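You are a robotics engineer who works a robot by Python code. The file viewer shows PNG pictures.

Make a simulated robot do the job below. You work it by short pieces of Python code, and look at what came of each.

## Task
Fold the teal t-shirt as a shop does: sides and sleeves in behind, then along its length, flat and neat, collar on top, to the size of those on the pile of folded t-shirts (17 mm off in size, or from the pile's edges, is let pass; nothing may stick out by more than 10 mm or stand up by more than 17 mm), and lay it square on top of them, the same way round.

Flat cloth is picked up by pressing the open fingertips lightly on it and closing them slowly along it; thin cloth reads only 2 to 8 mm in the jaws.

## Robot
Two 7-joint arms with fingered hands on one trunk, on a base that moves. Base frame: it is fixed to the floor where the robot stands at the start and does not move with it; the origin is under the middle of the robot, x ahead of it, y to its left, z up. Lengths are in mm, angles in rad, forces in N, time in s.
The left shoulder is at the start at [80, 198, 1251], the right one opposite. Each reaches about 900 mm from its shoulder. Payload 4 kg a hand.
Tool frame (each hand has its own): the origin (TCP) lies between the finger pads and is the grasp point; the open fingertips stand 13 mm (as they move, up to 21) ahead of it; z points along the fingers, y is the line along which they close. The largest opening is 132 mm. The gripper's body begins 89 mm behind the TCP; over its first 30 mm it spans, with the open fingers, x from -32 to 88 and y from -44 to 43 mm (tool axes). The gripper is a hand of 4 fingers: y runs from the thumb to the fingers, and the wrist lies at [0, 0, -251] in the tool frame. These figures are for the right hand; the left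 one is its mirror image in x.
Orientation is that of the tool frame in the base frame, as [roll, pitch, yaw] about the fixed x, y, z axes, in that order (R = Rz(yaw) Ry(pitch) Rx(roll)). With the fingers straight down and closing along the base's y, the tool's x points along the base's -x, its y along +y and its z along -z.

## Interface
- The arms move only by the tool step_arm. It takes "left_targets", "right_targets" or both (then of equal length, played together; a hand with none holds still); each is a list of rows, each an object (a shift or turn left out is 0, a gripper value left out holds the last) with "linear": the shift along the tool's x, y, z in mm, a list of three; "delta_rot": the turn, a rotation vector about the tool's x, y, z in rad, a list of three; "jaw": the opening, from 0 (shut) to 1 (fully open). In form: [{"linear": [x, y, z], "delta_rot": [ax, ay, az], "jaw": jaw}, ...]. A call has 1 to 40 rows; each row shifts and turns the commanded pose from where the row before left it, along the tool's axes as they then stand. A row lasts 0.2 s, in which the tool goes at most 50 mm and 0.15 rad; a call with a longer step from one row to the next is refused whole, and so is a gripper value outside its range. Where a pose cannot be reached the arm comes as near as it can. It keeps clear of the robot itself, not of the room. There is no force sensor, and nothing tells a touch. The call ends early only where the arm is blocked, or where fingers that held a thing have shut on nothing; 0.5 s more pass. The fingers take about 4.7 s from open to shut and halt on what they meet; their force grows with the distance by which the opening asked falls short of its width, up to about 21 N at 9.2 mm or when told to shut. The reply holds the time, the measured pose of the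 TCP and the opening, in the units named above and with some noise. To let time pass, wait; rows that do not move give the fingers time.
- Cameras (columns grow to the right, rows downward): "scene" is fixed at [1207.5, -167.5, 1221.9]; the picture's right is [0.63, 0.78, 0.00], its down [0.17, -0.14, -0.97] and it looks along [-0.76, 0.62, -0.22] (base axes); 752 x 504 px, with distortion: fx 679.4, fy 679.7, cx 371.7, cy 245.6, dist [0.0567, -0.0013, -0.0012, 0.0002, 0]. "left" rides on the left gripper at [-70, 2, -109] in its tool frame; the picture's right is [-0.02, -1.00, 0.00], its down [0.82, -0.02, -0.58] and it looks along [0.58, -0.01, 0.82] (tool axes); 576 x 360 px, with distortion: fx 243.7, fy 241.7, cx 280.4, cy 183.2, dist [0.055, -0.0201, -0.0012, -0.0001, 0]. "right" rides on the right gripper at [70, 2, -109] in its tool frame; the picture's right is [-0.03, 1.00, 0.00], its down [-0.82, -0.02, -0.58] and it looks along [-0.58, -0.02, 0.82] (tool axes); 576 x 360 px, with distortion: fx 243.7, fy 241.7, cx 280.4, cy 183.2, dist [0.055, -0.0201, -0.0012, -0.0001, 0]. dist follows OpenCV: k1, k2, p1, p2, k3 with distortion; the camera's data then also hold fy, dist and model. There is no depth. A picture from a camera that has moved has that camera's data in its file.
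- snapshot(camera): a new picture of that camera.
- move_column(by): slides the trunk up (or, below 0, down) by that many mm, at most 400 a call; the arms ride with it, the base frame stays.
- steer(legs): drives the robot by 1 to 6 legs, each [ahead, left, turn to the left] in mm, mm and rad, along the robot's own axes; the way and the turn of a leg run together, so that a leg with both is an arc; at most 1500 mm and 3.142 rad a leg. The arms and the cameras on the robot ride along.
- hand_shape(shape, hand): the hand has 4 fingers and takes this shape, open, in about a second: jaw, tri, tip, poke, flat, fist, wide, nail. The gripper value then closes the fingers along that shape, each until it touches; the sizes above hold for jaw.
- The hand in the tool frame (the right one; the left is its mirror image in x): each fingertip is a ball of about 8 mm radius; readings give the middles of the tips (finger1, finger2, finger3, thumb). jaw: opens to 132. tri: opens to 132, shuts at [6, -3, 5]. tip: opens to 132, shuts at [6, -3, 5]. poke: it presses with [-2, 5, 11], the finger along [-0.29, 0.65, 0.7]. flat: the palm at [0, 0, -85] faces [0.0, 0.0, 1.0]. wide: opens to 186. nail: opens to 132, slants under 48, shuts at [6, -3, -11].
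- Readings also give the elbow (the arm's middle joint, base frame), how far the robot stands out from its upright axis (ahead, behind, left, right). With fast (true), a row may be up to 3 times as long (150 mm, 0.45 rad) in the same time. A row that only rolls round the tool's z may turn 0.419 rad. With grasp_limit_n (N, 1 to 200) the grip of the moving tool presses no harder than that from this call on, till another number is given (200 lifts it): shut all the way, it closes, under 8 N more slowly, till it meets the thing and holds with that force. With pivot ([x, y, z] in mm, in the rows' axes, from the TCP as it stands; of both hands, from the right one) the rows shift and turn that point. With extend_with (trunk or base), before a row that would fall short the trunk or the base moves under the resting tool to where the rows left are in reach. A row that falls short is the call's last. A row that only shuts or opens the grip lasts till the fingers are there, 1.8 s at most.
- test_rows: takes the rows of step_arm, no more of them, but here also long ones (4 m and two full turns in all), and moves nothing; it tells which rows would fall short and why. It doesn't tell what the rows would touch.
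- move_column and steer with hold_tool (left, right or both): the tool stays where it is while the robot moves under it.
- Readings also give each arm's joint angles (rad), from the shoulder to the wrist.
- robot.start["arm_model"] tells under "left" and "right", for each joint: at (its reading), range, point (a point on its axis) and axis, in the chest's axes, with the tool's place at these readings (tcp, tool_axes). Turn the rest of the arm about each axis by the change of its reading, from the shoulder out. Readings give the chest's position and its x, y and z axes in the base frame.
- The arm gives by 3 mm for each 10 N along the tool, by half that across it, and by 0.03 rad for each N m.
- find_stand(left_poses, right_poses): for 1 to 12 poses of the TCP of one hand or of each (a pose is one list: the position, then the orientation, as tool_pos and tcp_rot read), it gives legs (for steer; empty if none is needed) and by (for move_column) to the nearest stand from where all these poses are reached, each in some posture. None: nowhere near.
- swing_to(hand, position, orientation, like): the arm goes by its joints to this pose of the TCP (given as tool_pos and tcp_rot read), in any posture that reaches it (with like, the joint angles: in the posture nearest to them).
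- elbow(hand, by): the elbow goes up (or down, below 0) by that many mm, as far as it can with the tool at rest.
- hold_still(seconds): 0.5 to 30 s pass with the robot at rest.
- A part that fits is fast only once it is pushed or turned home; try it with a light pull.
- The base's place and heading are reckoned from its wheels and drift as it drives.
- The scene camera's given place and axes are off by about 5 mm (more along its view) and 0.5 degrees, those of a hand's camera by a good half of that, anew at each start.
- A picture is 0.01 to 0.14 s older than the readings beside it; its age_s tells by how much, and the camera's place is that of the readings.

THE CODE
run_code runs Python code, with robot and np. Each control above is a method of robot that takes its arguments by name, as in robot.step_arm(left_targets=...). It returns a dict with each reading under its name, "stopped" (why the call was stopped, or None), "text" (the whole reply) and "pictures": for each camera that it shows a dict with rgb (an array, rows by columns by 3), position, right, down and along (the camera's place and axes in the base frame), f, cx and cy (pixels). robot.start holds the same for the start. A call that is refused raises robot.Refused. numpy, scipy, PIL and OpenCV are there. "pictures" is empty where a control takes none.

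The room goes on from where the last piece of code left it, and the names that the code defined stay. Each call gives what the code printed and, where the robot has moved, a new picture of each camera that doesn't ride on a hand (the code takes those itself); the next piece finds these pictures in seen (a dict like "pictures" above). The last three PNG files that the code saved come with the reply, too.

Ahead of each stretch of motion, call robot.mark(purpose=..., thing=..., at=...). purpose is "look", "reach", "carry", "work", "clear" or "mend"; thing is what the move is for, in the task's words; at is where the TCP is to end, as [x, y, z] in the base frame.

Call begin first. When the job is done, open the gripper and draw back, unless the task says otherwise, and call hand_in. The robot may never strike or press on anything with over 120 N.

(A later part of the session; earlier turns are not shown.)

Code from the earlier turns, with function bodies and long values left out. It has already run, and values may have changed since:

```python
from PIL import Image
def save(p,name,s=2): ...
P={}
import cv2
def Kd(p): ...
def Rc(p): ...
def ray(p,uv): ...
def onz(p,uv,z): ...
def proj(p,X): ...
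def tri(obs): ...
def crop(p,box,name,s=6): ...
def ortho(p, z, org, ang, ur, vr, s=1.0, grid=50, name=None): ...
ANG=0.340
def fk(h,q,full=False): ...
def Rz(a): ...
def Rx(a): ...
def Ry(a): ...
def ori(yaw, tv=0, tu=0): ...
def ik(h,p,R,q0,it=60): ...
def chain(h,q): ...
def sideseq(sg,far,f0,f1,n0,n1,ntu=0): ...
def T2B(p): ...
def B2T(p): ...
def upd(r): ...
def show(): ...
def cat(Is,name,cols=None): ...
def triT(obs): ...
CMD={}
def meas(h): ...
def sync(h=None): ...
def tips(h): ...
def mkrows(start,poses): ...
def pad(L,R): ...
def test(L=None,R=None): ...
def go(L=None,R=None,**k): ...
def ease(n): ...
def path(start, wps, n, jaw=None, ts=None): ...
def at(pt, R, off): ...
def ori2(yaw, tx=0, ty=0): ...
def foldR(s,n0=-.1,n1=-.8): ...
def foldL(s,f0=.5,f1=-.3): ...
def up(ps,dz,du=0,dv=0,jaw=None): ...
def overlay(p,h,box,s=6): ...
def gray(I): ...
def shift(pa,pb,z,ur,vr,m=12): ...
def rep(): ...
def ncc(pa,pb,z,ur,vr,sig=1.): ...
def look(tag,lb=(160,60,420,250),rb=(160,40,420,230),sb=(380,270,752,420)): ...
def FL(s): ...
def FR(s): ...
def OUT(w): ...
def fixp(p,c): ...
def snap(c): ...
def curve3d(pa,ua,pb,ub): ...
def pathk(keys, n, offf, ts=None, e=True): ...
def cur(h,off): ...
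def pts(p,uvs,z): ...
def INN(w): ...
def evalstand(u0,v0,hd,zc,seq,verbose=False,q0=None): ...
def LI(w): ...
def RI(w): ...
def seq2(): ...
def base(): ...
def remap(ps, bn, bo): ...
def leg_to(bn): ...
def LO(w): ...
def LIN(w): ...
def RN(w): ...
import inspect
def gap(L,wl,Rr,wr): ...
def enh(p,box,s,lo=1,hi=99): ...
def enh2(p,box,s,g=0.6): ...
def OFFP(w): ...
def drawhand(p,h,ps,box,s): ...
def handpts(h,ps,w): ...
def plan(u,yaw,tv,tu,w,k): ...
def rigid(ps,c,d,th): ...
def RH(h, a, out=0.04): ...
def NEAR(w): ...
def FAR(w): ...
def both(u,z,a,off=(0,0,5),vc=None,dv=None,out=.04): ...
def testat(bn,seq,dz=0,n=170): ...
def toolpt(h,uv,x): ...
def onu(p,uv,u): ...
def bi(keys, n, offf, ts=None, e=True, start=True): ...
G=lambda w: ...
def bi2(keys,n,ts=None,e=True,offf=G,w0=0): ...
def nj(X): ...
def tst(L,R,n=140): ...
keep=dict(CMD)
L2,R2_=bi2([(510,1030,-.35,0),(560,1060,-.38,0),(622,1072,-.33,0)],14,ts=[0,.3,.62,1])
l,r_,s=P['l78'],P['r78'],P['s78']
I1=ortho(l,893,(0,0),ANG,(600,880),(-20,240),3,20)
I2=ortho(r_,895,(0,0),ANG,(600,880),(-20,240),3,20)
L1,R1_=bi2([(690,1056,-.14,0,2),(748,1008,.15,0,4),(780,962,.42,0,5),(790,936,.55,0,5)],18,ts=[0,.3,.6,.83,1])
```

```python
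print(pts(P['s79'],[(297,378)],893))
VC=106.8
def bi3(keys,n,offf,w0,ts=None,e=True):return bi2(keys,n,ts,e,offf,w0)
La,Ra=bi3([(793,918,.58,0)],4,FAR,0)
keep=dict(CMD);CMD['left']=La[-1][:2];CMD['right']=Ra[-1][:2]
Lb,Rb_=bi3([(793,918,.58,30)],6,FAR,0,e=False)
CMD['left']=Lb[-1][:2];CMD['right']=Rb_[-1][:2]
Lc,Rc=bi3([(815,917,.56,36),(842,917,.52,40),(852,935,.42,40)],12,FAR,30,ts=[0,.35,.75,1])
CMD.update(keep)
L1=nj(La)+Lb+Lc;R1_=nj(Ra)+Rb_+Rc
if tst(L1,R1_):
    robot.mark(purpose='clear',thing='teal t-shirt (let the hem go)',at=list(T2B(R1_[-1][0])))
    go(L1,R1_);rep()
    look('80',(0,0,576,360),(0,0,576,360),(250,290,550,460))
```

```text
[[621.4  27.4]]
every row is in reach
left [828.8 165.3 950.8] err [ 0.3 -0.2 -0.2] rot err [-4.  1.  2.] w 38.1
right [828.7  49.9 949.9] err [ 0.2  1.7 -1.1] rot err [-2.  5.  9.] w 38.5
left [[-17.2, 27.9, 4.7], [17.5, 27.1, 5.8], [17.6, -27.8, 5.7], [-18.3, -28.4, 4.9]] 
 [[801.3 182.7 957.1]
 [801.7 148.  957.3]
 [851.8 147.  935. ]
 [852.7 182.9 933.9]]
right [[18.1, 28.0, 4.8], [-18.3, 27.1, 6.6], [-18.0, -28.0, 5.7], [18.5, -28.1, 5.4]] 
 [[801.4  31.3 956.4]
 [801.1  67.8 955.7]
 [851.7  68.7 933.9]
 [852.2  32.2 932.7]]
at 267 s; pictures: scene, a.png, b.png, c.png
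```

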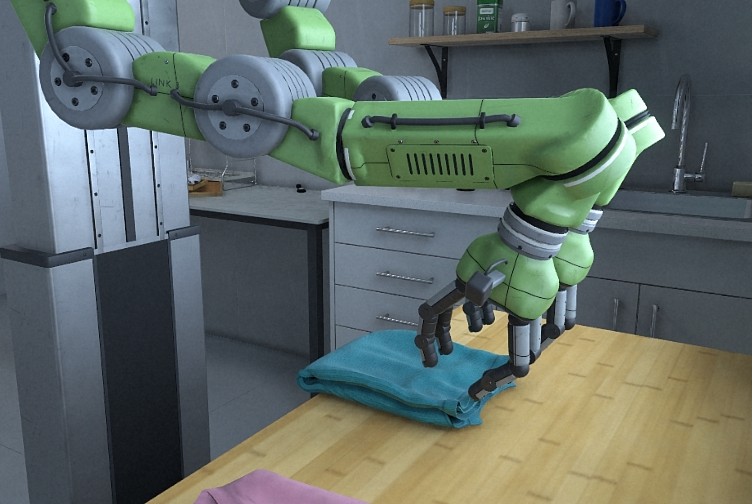

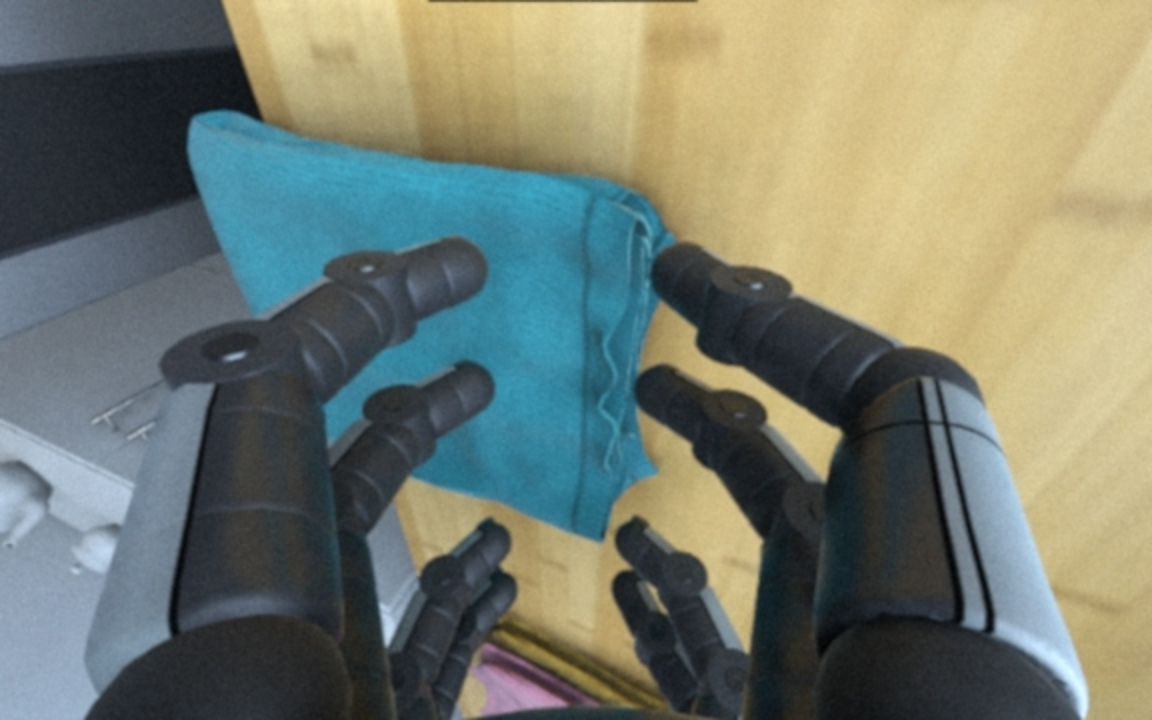

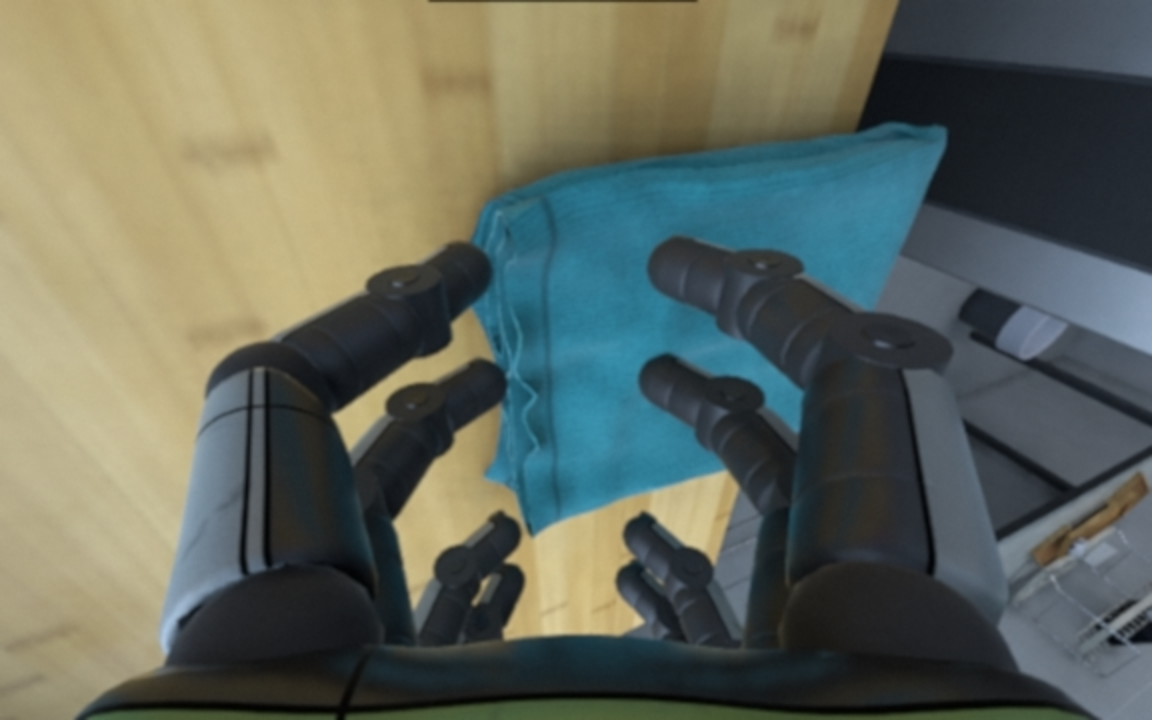

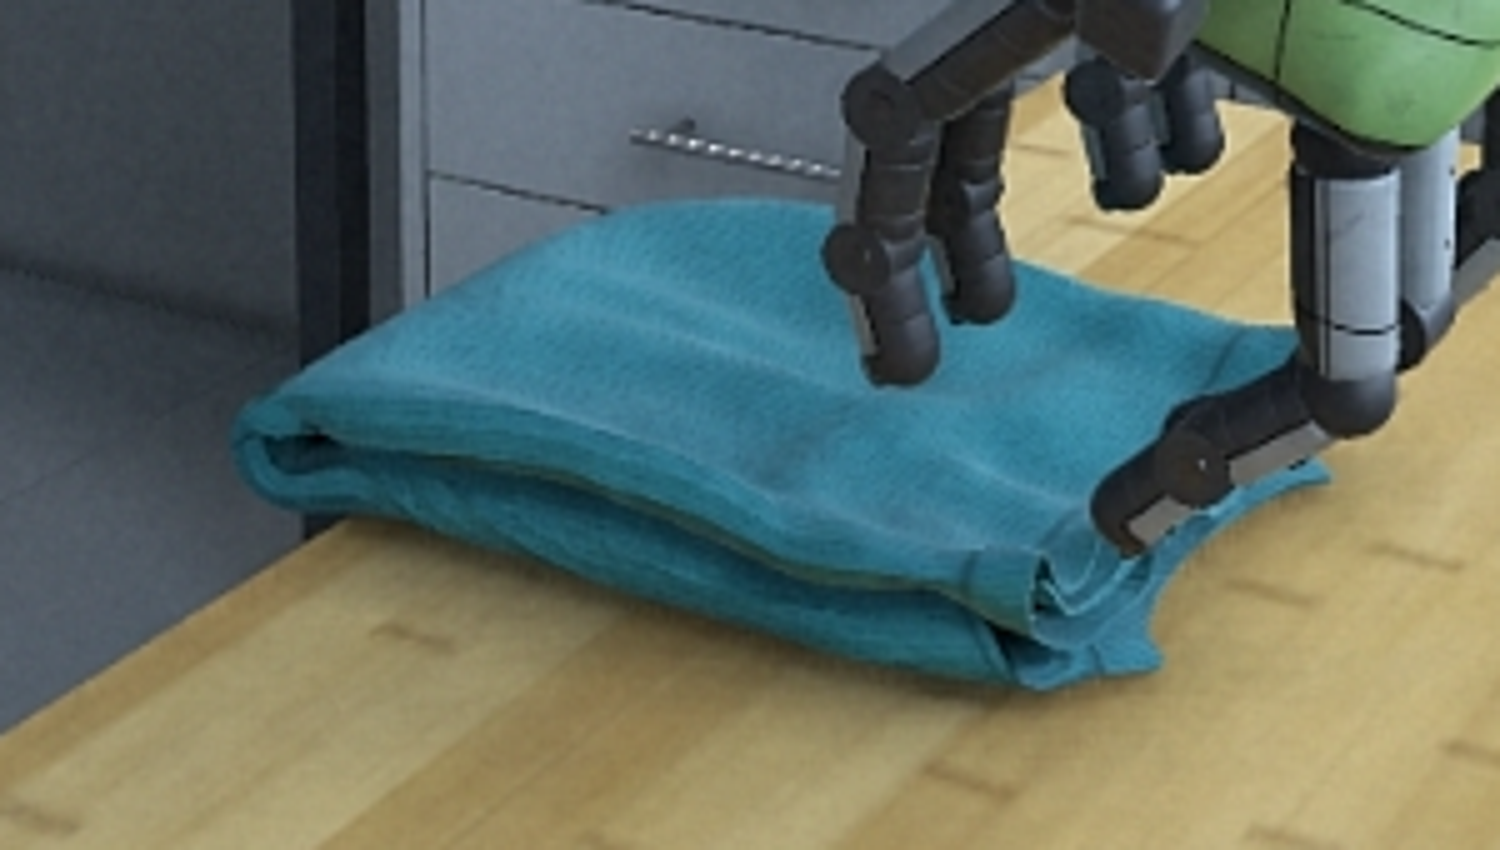

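```python
l,r_,s=P['l80'],P['r80'],P['s80']
I1=ortho(l,905,(0,0),ANG,(600,880),(-20,240),2.4,20);I2=ortho(r_,905,(0,0),ANG,(600,880),(-20,240),2.4,20);I3=ortho(s,905,(0,0),ANG,(600,880),(-20,240),2.4,20)
cat([I1,I2,I3],'a.png',3)
print('hem right corner',triT([(l,(301,270)),(r_,(250,105))]))
print('hem left corner',triT([(l,(321,110)),(r_,(266,267))]))
def onv(p,uv,v):
    a=np.array([*pts(p,[uv],800)[0],800.]);c=B2T(p['position']);d=a-c
    return np.round(c+d*(v-c[1])/d[1],1).tolist()
# profile of the right side from the scene camera
for nm,q in(('fold tip',(232,440)),('fold low',(290,508)),('fold top',(290,395)),('top',(450,405)),('top',(600,430)),('top',(800,510)),('top',(980,550)),('low',(600,588)),('low',(800,645)),('low',(1030,688))):
    print(nm,onv(s,(250+q[0]/5,290+q[1]/5),22 if 'low' in nm or 'tip' in nm else 30))
print([onv(s,(250+q[0]/5,290+q[1]/5),175) for q in((650,205),(750,197),(830,203),(1050,265),(1250,325))])
```

```text
Traceback (most recent call last):
  File "code116", line 3, in <module>
    I1=ortho(l,905,(0,0),ANG,(600,880),(-20,240),2.4,20);I2=ortho(r_,905,(0,0),ANG,(600,880),(-20,240),2.4,20);I3=ortho(s,905,(0,0),ANG,(600,880),(-20,240),2.4,20)
  File "code3", line 13, in ortho
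    uv=proj(p,X).reshape(uu.shape+(2,)).astype(np.float32)
       ~~~~^^^^^
  File "code2", line 18, in proj
    Y=(X-np.array(p['position']))@Rc(p).T
                                  ~~^^^
TypeError: 'list' object is not callable
at 267 s; pictures: none, as the robot has not moved
```

```python
def Rc(p):return np.array([p['right'],p['down'],p['along']],float)
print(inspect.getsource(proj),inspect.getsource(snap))
l,r_,s=P['l80'],P['r80'],P['s80']
print(np.round(Rc(s)@Rc(s).T,4), pts(P['s79'],[(297,378)],893))
I1=ortho(l,905,(0,0),ANG,(600,880),(-20,240),2.4,20);I2=ortho(r_,905,(0,0),ANG,(600,880),(-20,240),2.4,20);I3=ortho(s,905,(0,0),ANG,(600,880),(-20,240),2.4,20)
cat([I1,I2,I3],'a.png',3)
print('hem right corner',triT([(l,(301,270)),(r_,(250,105))]))
print('hem left corner',triT([(l,(321,110)),(r_,(266,267))]))
def onv(p,uv,v):
    a=np.array([*pts(p,[uv],800)[0],800.]);c=B2T(p['position']);d=a-c
    return np.round(c+d*(v-c[1])/d[1],1).tolist()
for nm,q in(('fold tip',(232,440)),('fold low',(290,508)),('fold top',(290,395)),('top',(450,405)),('top',(600,430)),('top',(800,510)),('top',(980,550)),('low',(600,588)),('low',(800,645)),('low',(1030,688))):
    print(nm,onv(s,(250+q[0]/5,290+q[1]/5),22 if 'low' in nm or 'tip' in nm else 30))
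print([onv(s,(250+q[0]/5,290+q[1]/5),175) for q in((650,205),(750,197),(830,203),(1050,265),(1250,325))])
```

```text
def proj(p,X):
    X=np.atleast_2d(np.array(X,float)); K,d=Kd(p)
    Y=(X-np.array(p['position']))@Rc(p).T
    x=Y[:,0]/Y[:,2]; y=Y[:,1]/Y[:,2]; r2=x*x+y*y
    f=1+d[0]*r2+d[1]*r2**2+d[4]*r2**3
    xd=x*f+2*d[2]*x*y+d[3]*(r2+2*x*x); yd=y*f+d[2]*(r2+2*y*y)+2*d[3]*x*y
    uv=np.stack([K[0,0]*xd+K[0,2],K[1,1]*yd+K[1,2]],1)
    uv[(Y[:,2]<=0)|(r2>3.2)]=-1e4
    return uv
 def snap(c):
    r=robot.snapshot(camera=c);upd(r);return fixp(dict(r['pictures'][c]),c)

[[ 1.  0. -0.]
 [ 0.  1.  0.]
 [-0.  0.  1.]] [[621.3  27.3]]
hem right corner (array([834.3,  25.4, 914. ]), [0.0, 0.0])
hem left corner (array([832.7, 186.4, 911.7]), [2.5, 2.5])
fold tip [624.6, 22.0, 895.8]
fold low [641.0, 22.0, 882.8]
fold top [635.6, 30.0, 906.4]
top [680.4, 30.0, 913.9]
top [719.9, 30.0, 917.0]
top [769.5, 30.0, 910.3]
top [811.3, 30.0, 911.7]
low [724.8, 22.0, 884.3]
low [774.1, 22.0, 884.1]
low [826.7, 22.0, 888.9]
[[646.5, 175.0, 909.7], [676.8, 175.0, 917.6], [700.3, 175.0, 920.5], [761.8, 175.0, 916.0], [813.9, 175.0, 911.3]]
at 267 s; pictures: a.png
```

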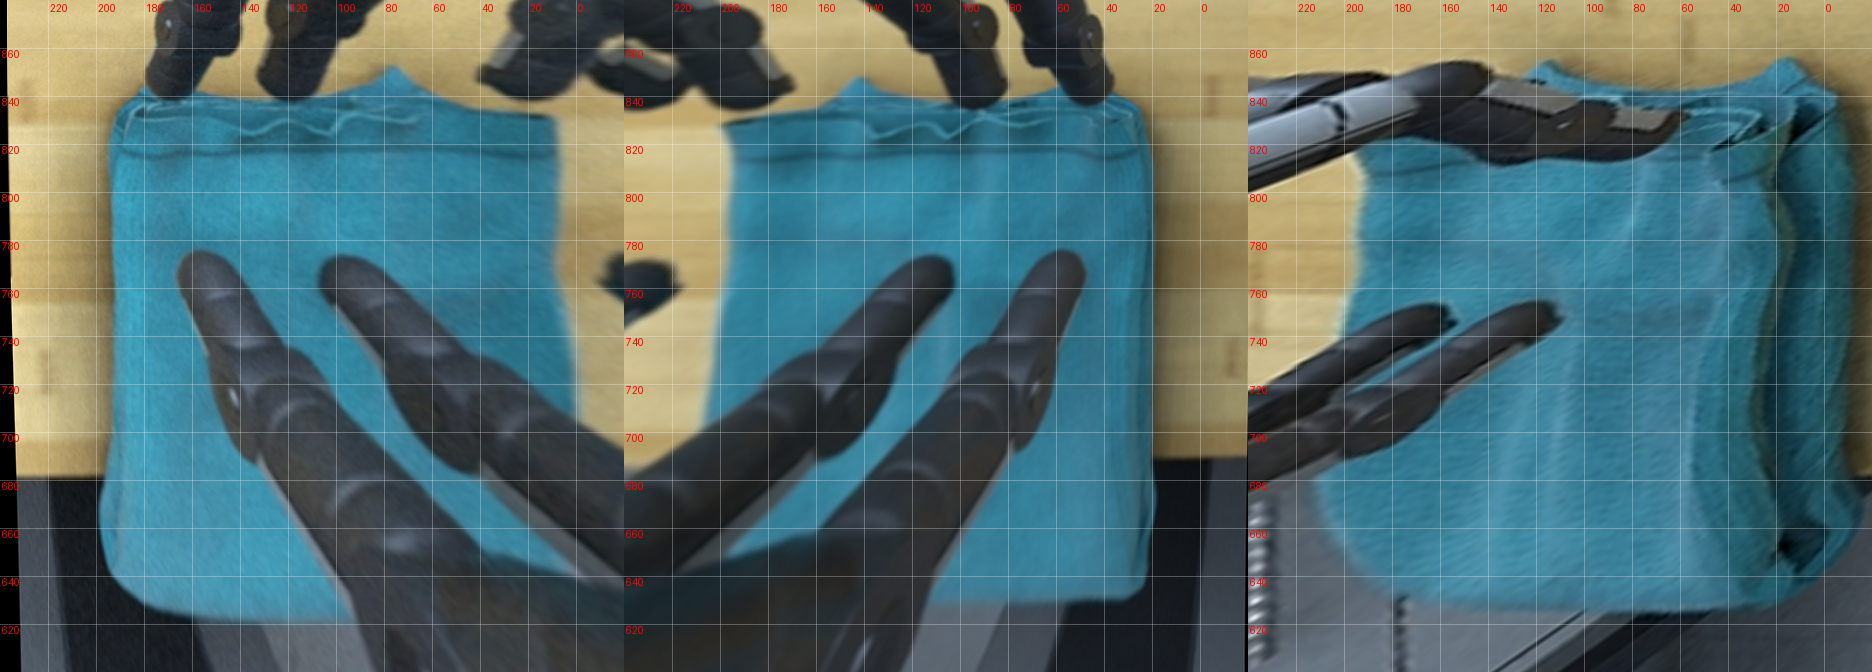

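```python
def patpose(h,u,z,vo,t=.12,a=0):
    R=RH(h,a,t);return at((u,vo,z),R,(-18 if h=='left' else 18,0,5))
VO={'left':184,'right':28}
def patrows(u,n1,zt=899.5,zu=930,hold=3,w=None,a=0):
    out={}
    for h in('left','right'):
        top=patpose(h,u,zu,VO[h],a=a);low=patpose(h,u,zt,VO[h],a=a)
        out[h]=path(CMD[h],[top],n1,w)+path(top,[low],5)+[low+(None,)]*hold+path(low,[top],4)
    return out['left'],out['right']
La=path(CMD['left'],[patpose('left',790,950,VO['left'],a=.15),patpose('left',773,935,VO['left'])],9,70,ts=[0,.6,1])
Ra=path(CMD['right'],[patpose('right',790,950,VO['right'],a=.15),patpose('right',773,935,VO['right'])],9,70,ts=[0,.6,1])
Lb=path(La[-1][:2],[patpose('left',773,899.5,VO['left'])],6);Rb_=path(Ra[-1][:2],[patpose('right',773,899.5,VO['right'])],6)
print([round(min((handpts('right',x,70)[0][:,2]-handpts('right',x,70)[1]))) for x in Ra])
if tst(La+Lb,Ra+Rb_):
    robot.mark(purpose='work',thing='teal t-shirt (pat the folds flat)',at=list(T2B(Rb_[-1][0])))
    go(La,Ra);go(Lb,Rb_);rep()
    look('81',(0,0,576,360),(0,0,576,360),(250,290,550,460))
```

```text
[921, 925, 928, 931, 933, 934, 931, 928, 925]
every row is in reach
left [772.9 166.9 942.5] err [-0.1  0.2  0.4] rot err [-4.  2.  6.] w 69.9
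right [772.7  46.9 941.1] err [-0.3  1.6 -1. ] rot err [4. 2. 7.] w 69.9
left [772.8 166.4 908.4] err [-0.2 -0.3  1.8] rot err [-4.  2.  4.] w 69.9
right [773.   47.1 908.8] err [-0.   1.9  2.2] rot err [2. 6. 8.] w 69.9
left [[-18.2, 44.0, 4.9], [18.2, 42.7, 6.4], [17.4, -43.1, 6.3], [-18.0, -42.4, 4.3]] 
 [[728.8 183.7 901.4]
 [730.2 147.4 904.4]
 [816.  148.5 904.2]
 [815.2 183.9 901.8]]
right [[18.8, 43.0, 4.8], [-17.5, 42.9, 6.4], [-17.8, -43.0, 6.6], [18.6, -42.4, 5.8]] 
 [[730.1  28.7 902. ]
 [729.9  64.9 904.8]
 [815.8  66.  904.2]
 [815.5  29.7 900.5]]
at 272 s; pictures: scene, a.png, b.png, c.png
```

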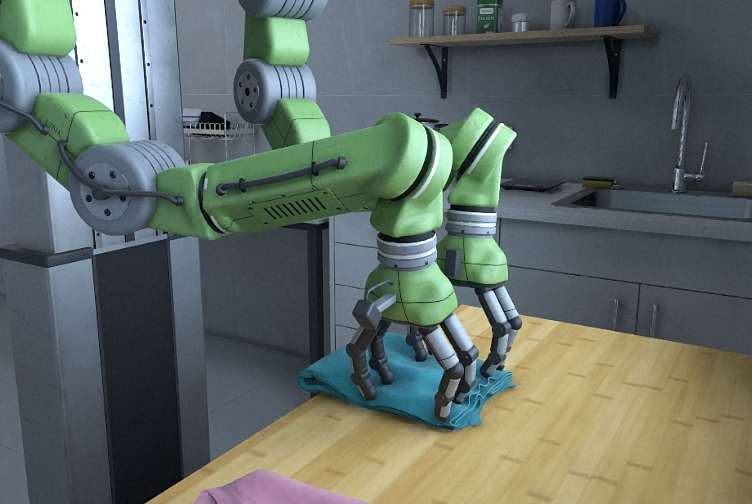

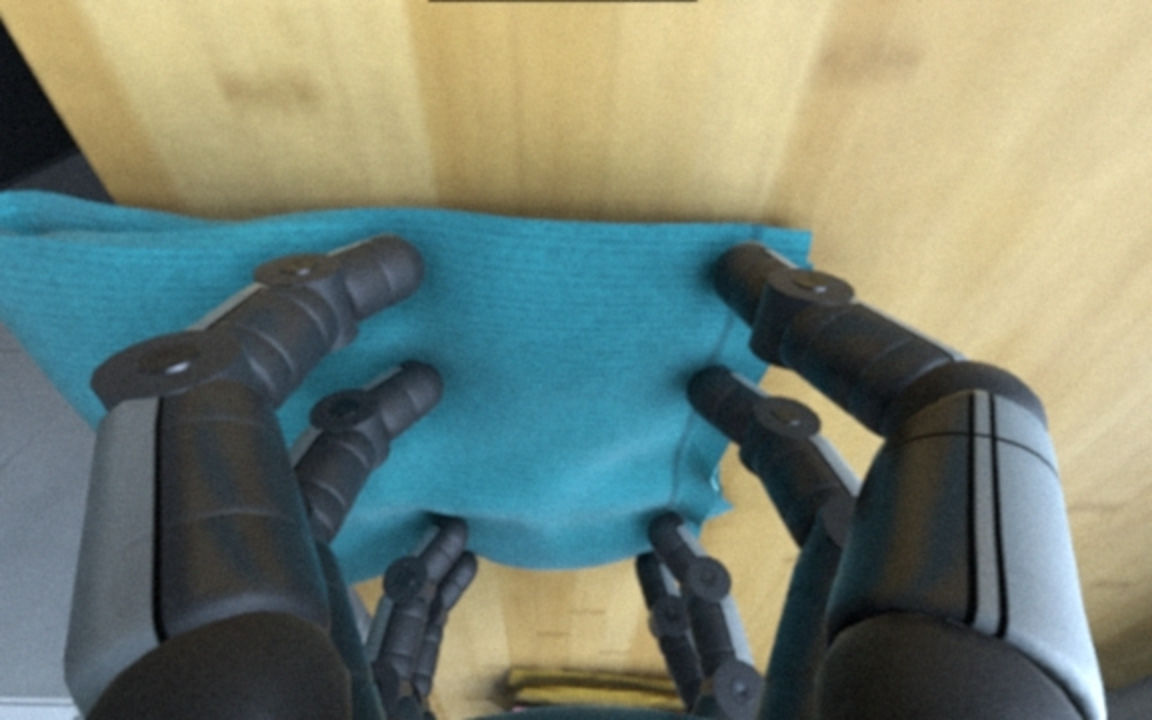

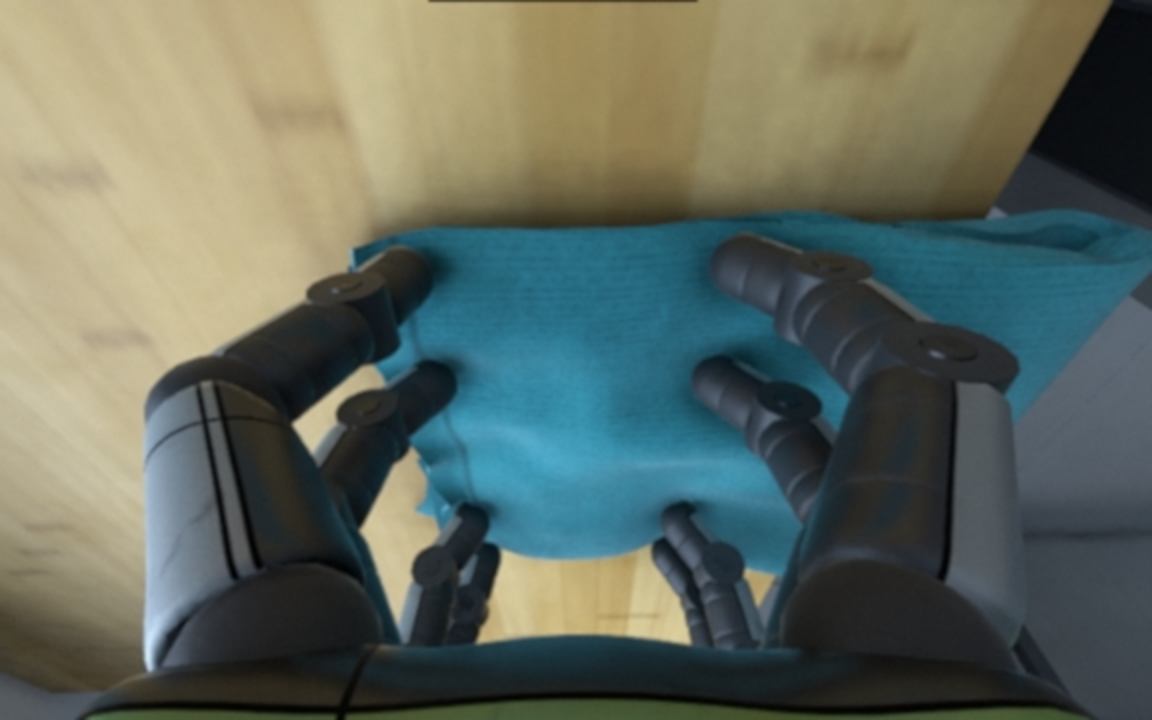

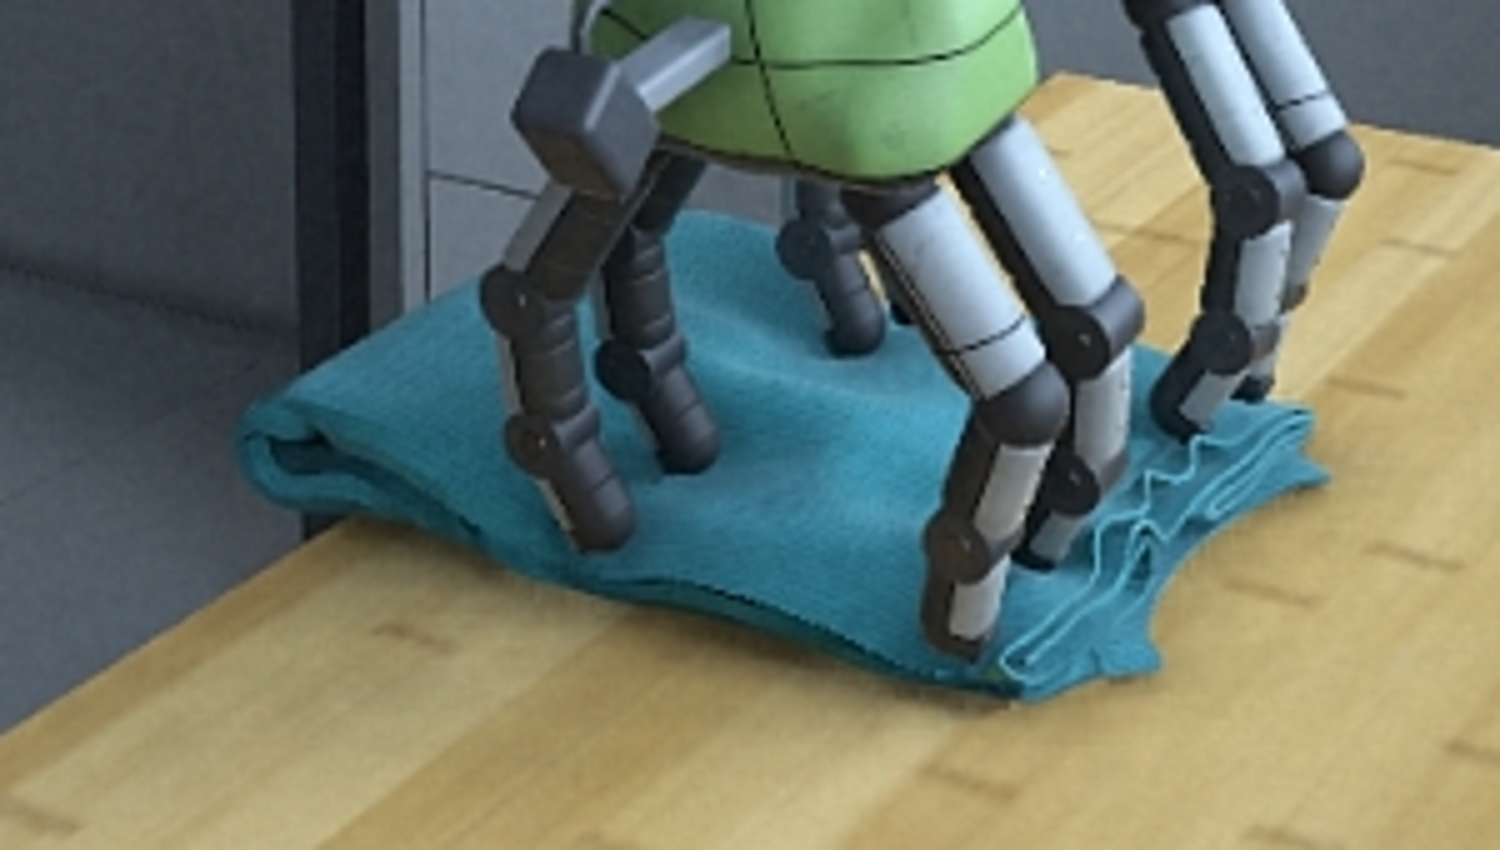

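```python
def hop(u,n=8,z=934,vo=None):
    vo=vo or VO;out={}
    for h in('left','right'):
        out[h]=path(CMD[h],[up(CMD[h],22)[:2],patpose(h,u,z,vo[h])],n,ts=[0,.5,1])
    return out['left'],out['right']
La,Ra=hop(744)
robot.mark(purpose='work',thing='teal t-shirt (pat the folds flat)',at=list(T2B(Ra[-1][0])))
go(La,Ra)
look('82',(0,0,576,360),(0,0,576,360),(250,290,550,460))
cat([Image.fromarray(cv2.resize(P[k]['rgb'][340:440,285:525],None,fx=6,fy=6,interpolation=cv2.INTER_CUBIC)) for k in('s80','s82')],'c.png',1)
I1=ortho(P['l82'],900,(0,0),ANG,(600,880),(-20,240),2.4,20);I2=ortho(P['r82'],900,(0,0),ANG,(600,880),(-20,240),2.4,20)
cat([I1,I2],'a.png',2)
```

```text
left [744.1 166.5 941.3] err [ 0.1 -0.3  0.2] rot err [-4.  2.  6.] w 70.7
right [744.6  46.6 940.8] err [ 0.6  1.3 -0.3] rot err [2. 2. 8.] w 70.3
at 275 s; pictures: scene, b.png, c.png, a.png
```

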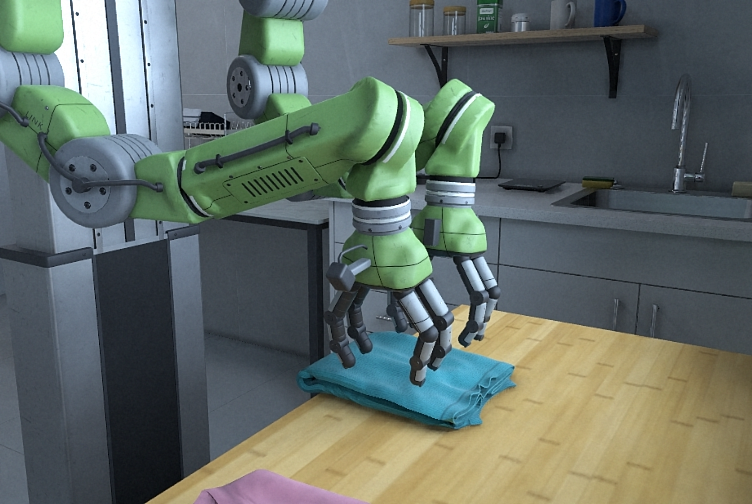

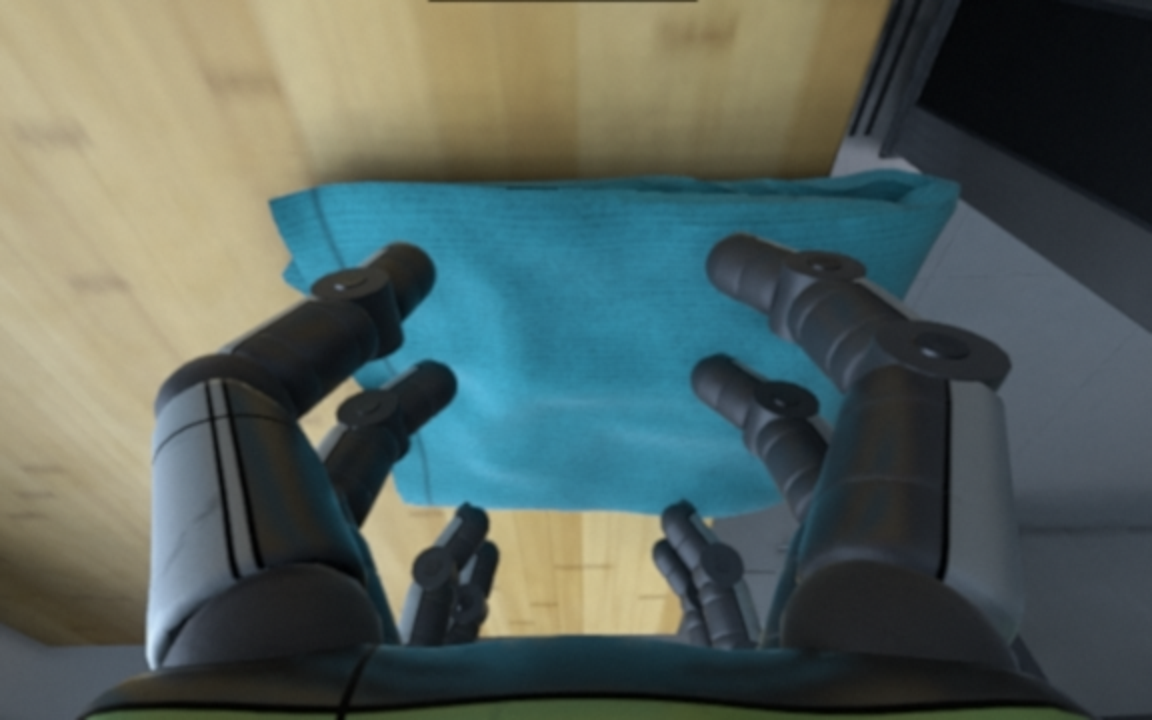

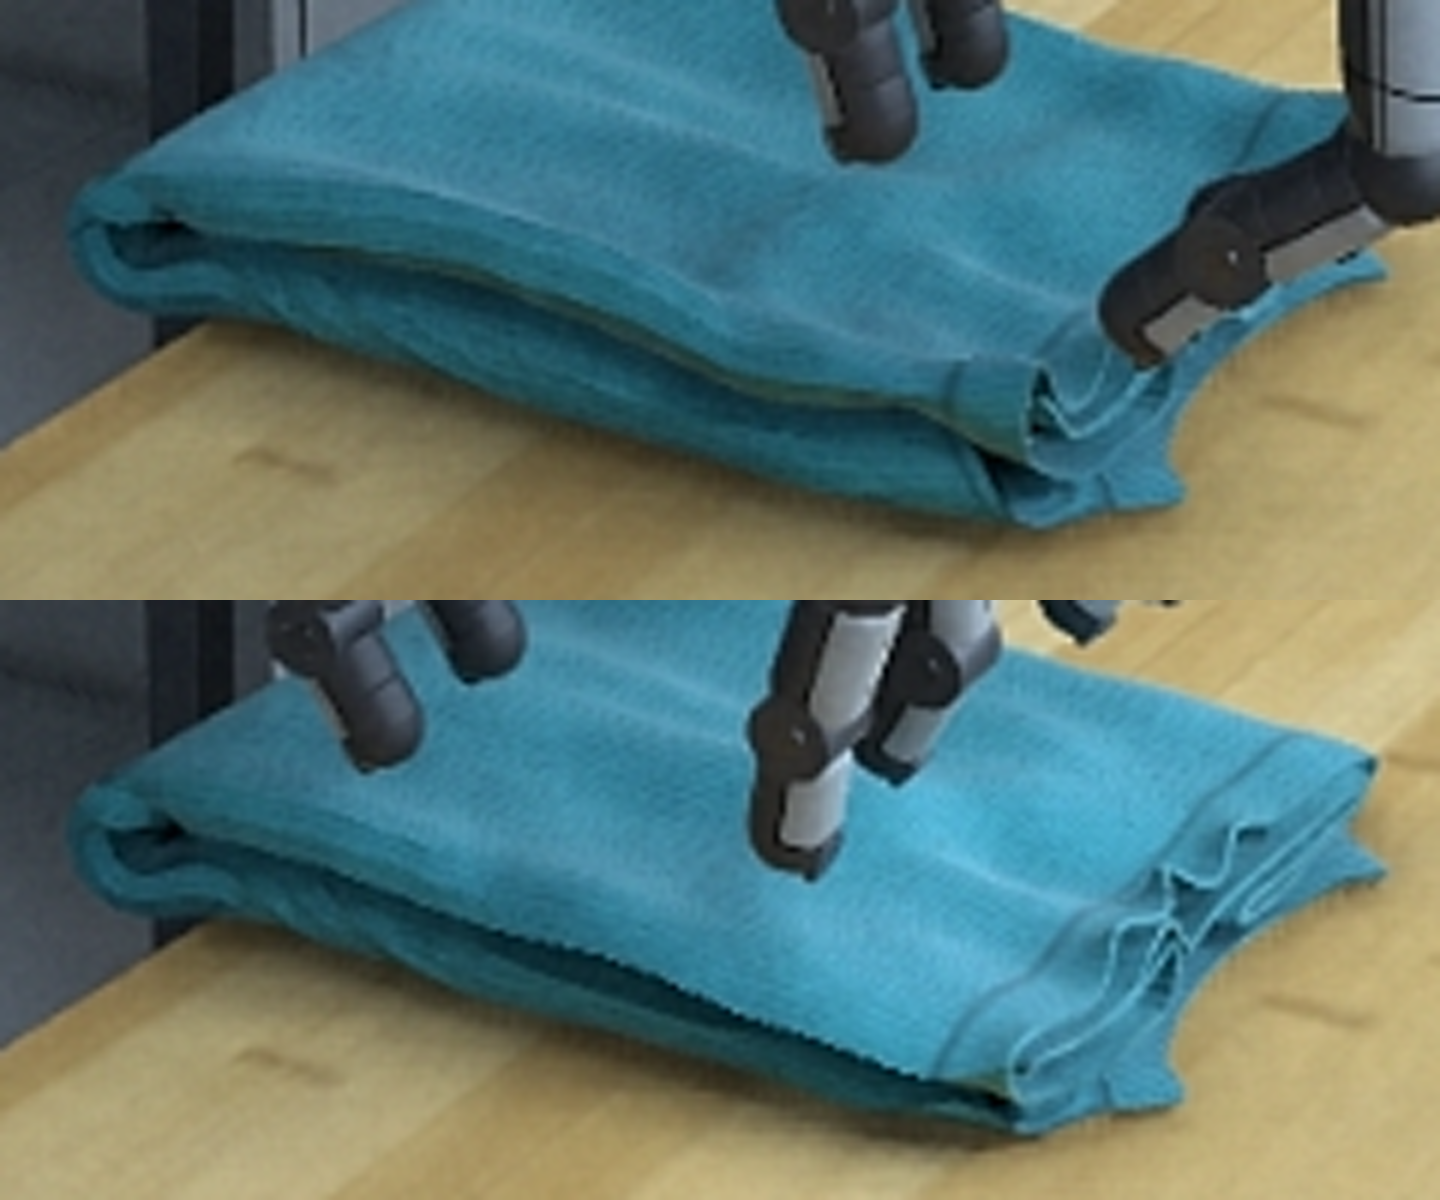

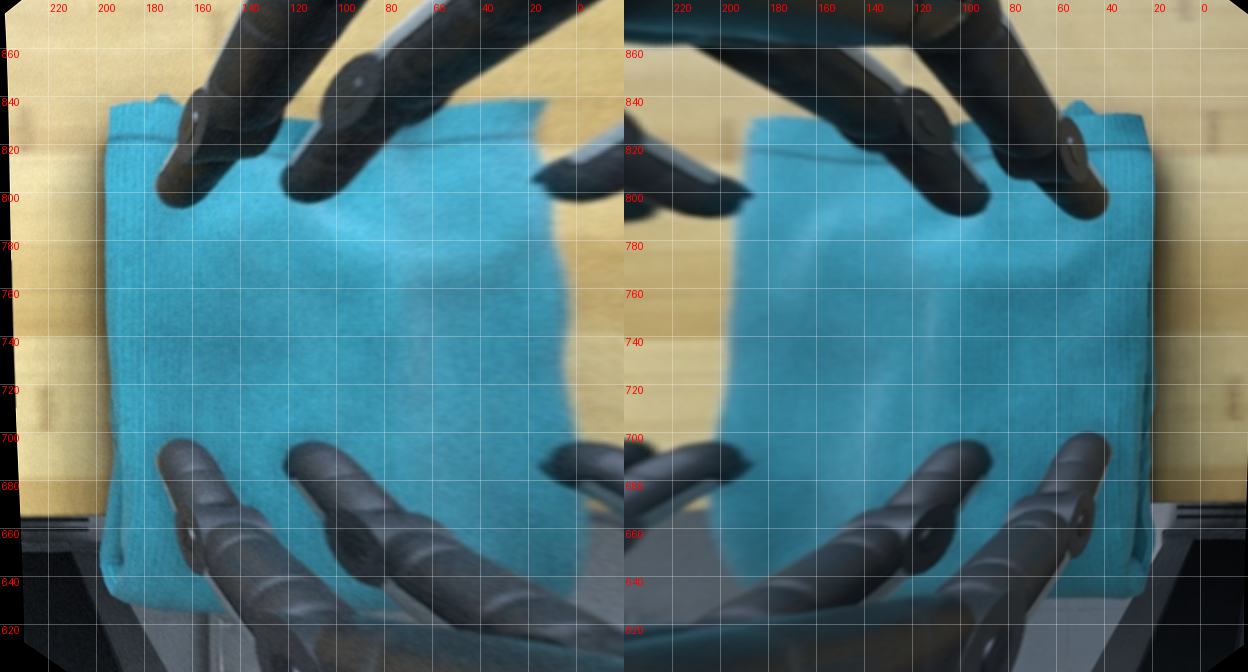

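```python
VO={'left':186,'right':26}
def press(u,z=899.5,n=6,hold=3,vo=None):
    vo=vo or VO;out={}
    for h in('left','right'):
        low=patpose(h,u,z,vo[h]);out[h]=path(CMD[h],[low],n)+[low+(None,)]*hold
    return out['left'],out['right']
def chain2(*fs):
    keep=dict(CMD);LL=[];RR=[]
    for f in fs:
        a,b=f();LL+=a;RR+=b;CMD['left']=a[-1][:2];CMD['right']=b[-1][:2]
    CMD.update(keep);return LL,RR
La,Ra=chain2(lambda:press(744),lambda:hop(716,6,926),lambda:press(716,n=5),lambda:hop(700,6,945))
if tst(La,Ra):
    robot.mark(purpose='work',thing='teal t-shirt (pat the folds flat)',at=list(T2B(Ra[-7][0])))
    go(La,Ra)
    look('83',(0,0,576,360),(0,0,576,360),(250,290,550,460))
    I1=ortho(P['l83'],900,(0,0),ANG,(600,880),(-20,240),2.4,20);I2=ortho(P['r83'],900,(0,0),ANG,(600,880),(-20,240),2.4,20)
    cat([I1,I2],'a.png',2)
    cat([Image.fromarray(P[k]['rgb']).resize((1152,720),Image.BICUBIC) for k in('l83','r83')],'b.png',1)
```

```text
every row is in reach
left [700.  168.8 952. ] err [-0.   0.1 -0.1] rot err [-4.  2.  6.] w 70.3
right [700.2  44.1 951.2] err [ 0.2  0.8 -0.9] rot err [2. 2. 8.] w 70.3
at 281 s; pictures: scene, c.png, a.png, b.png
```

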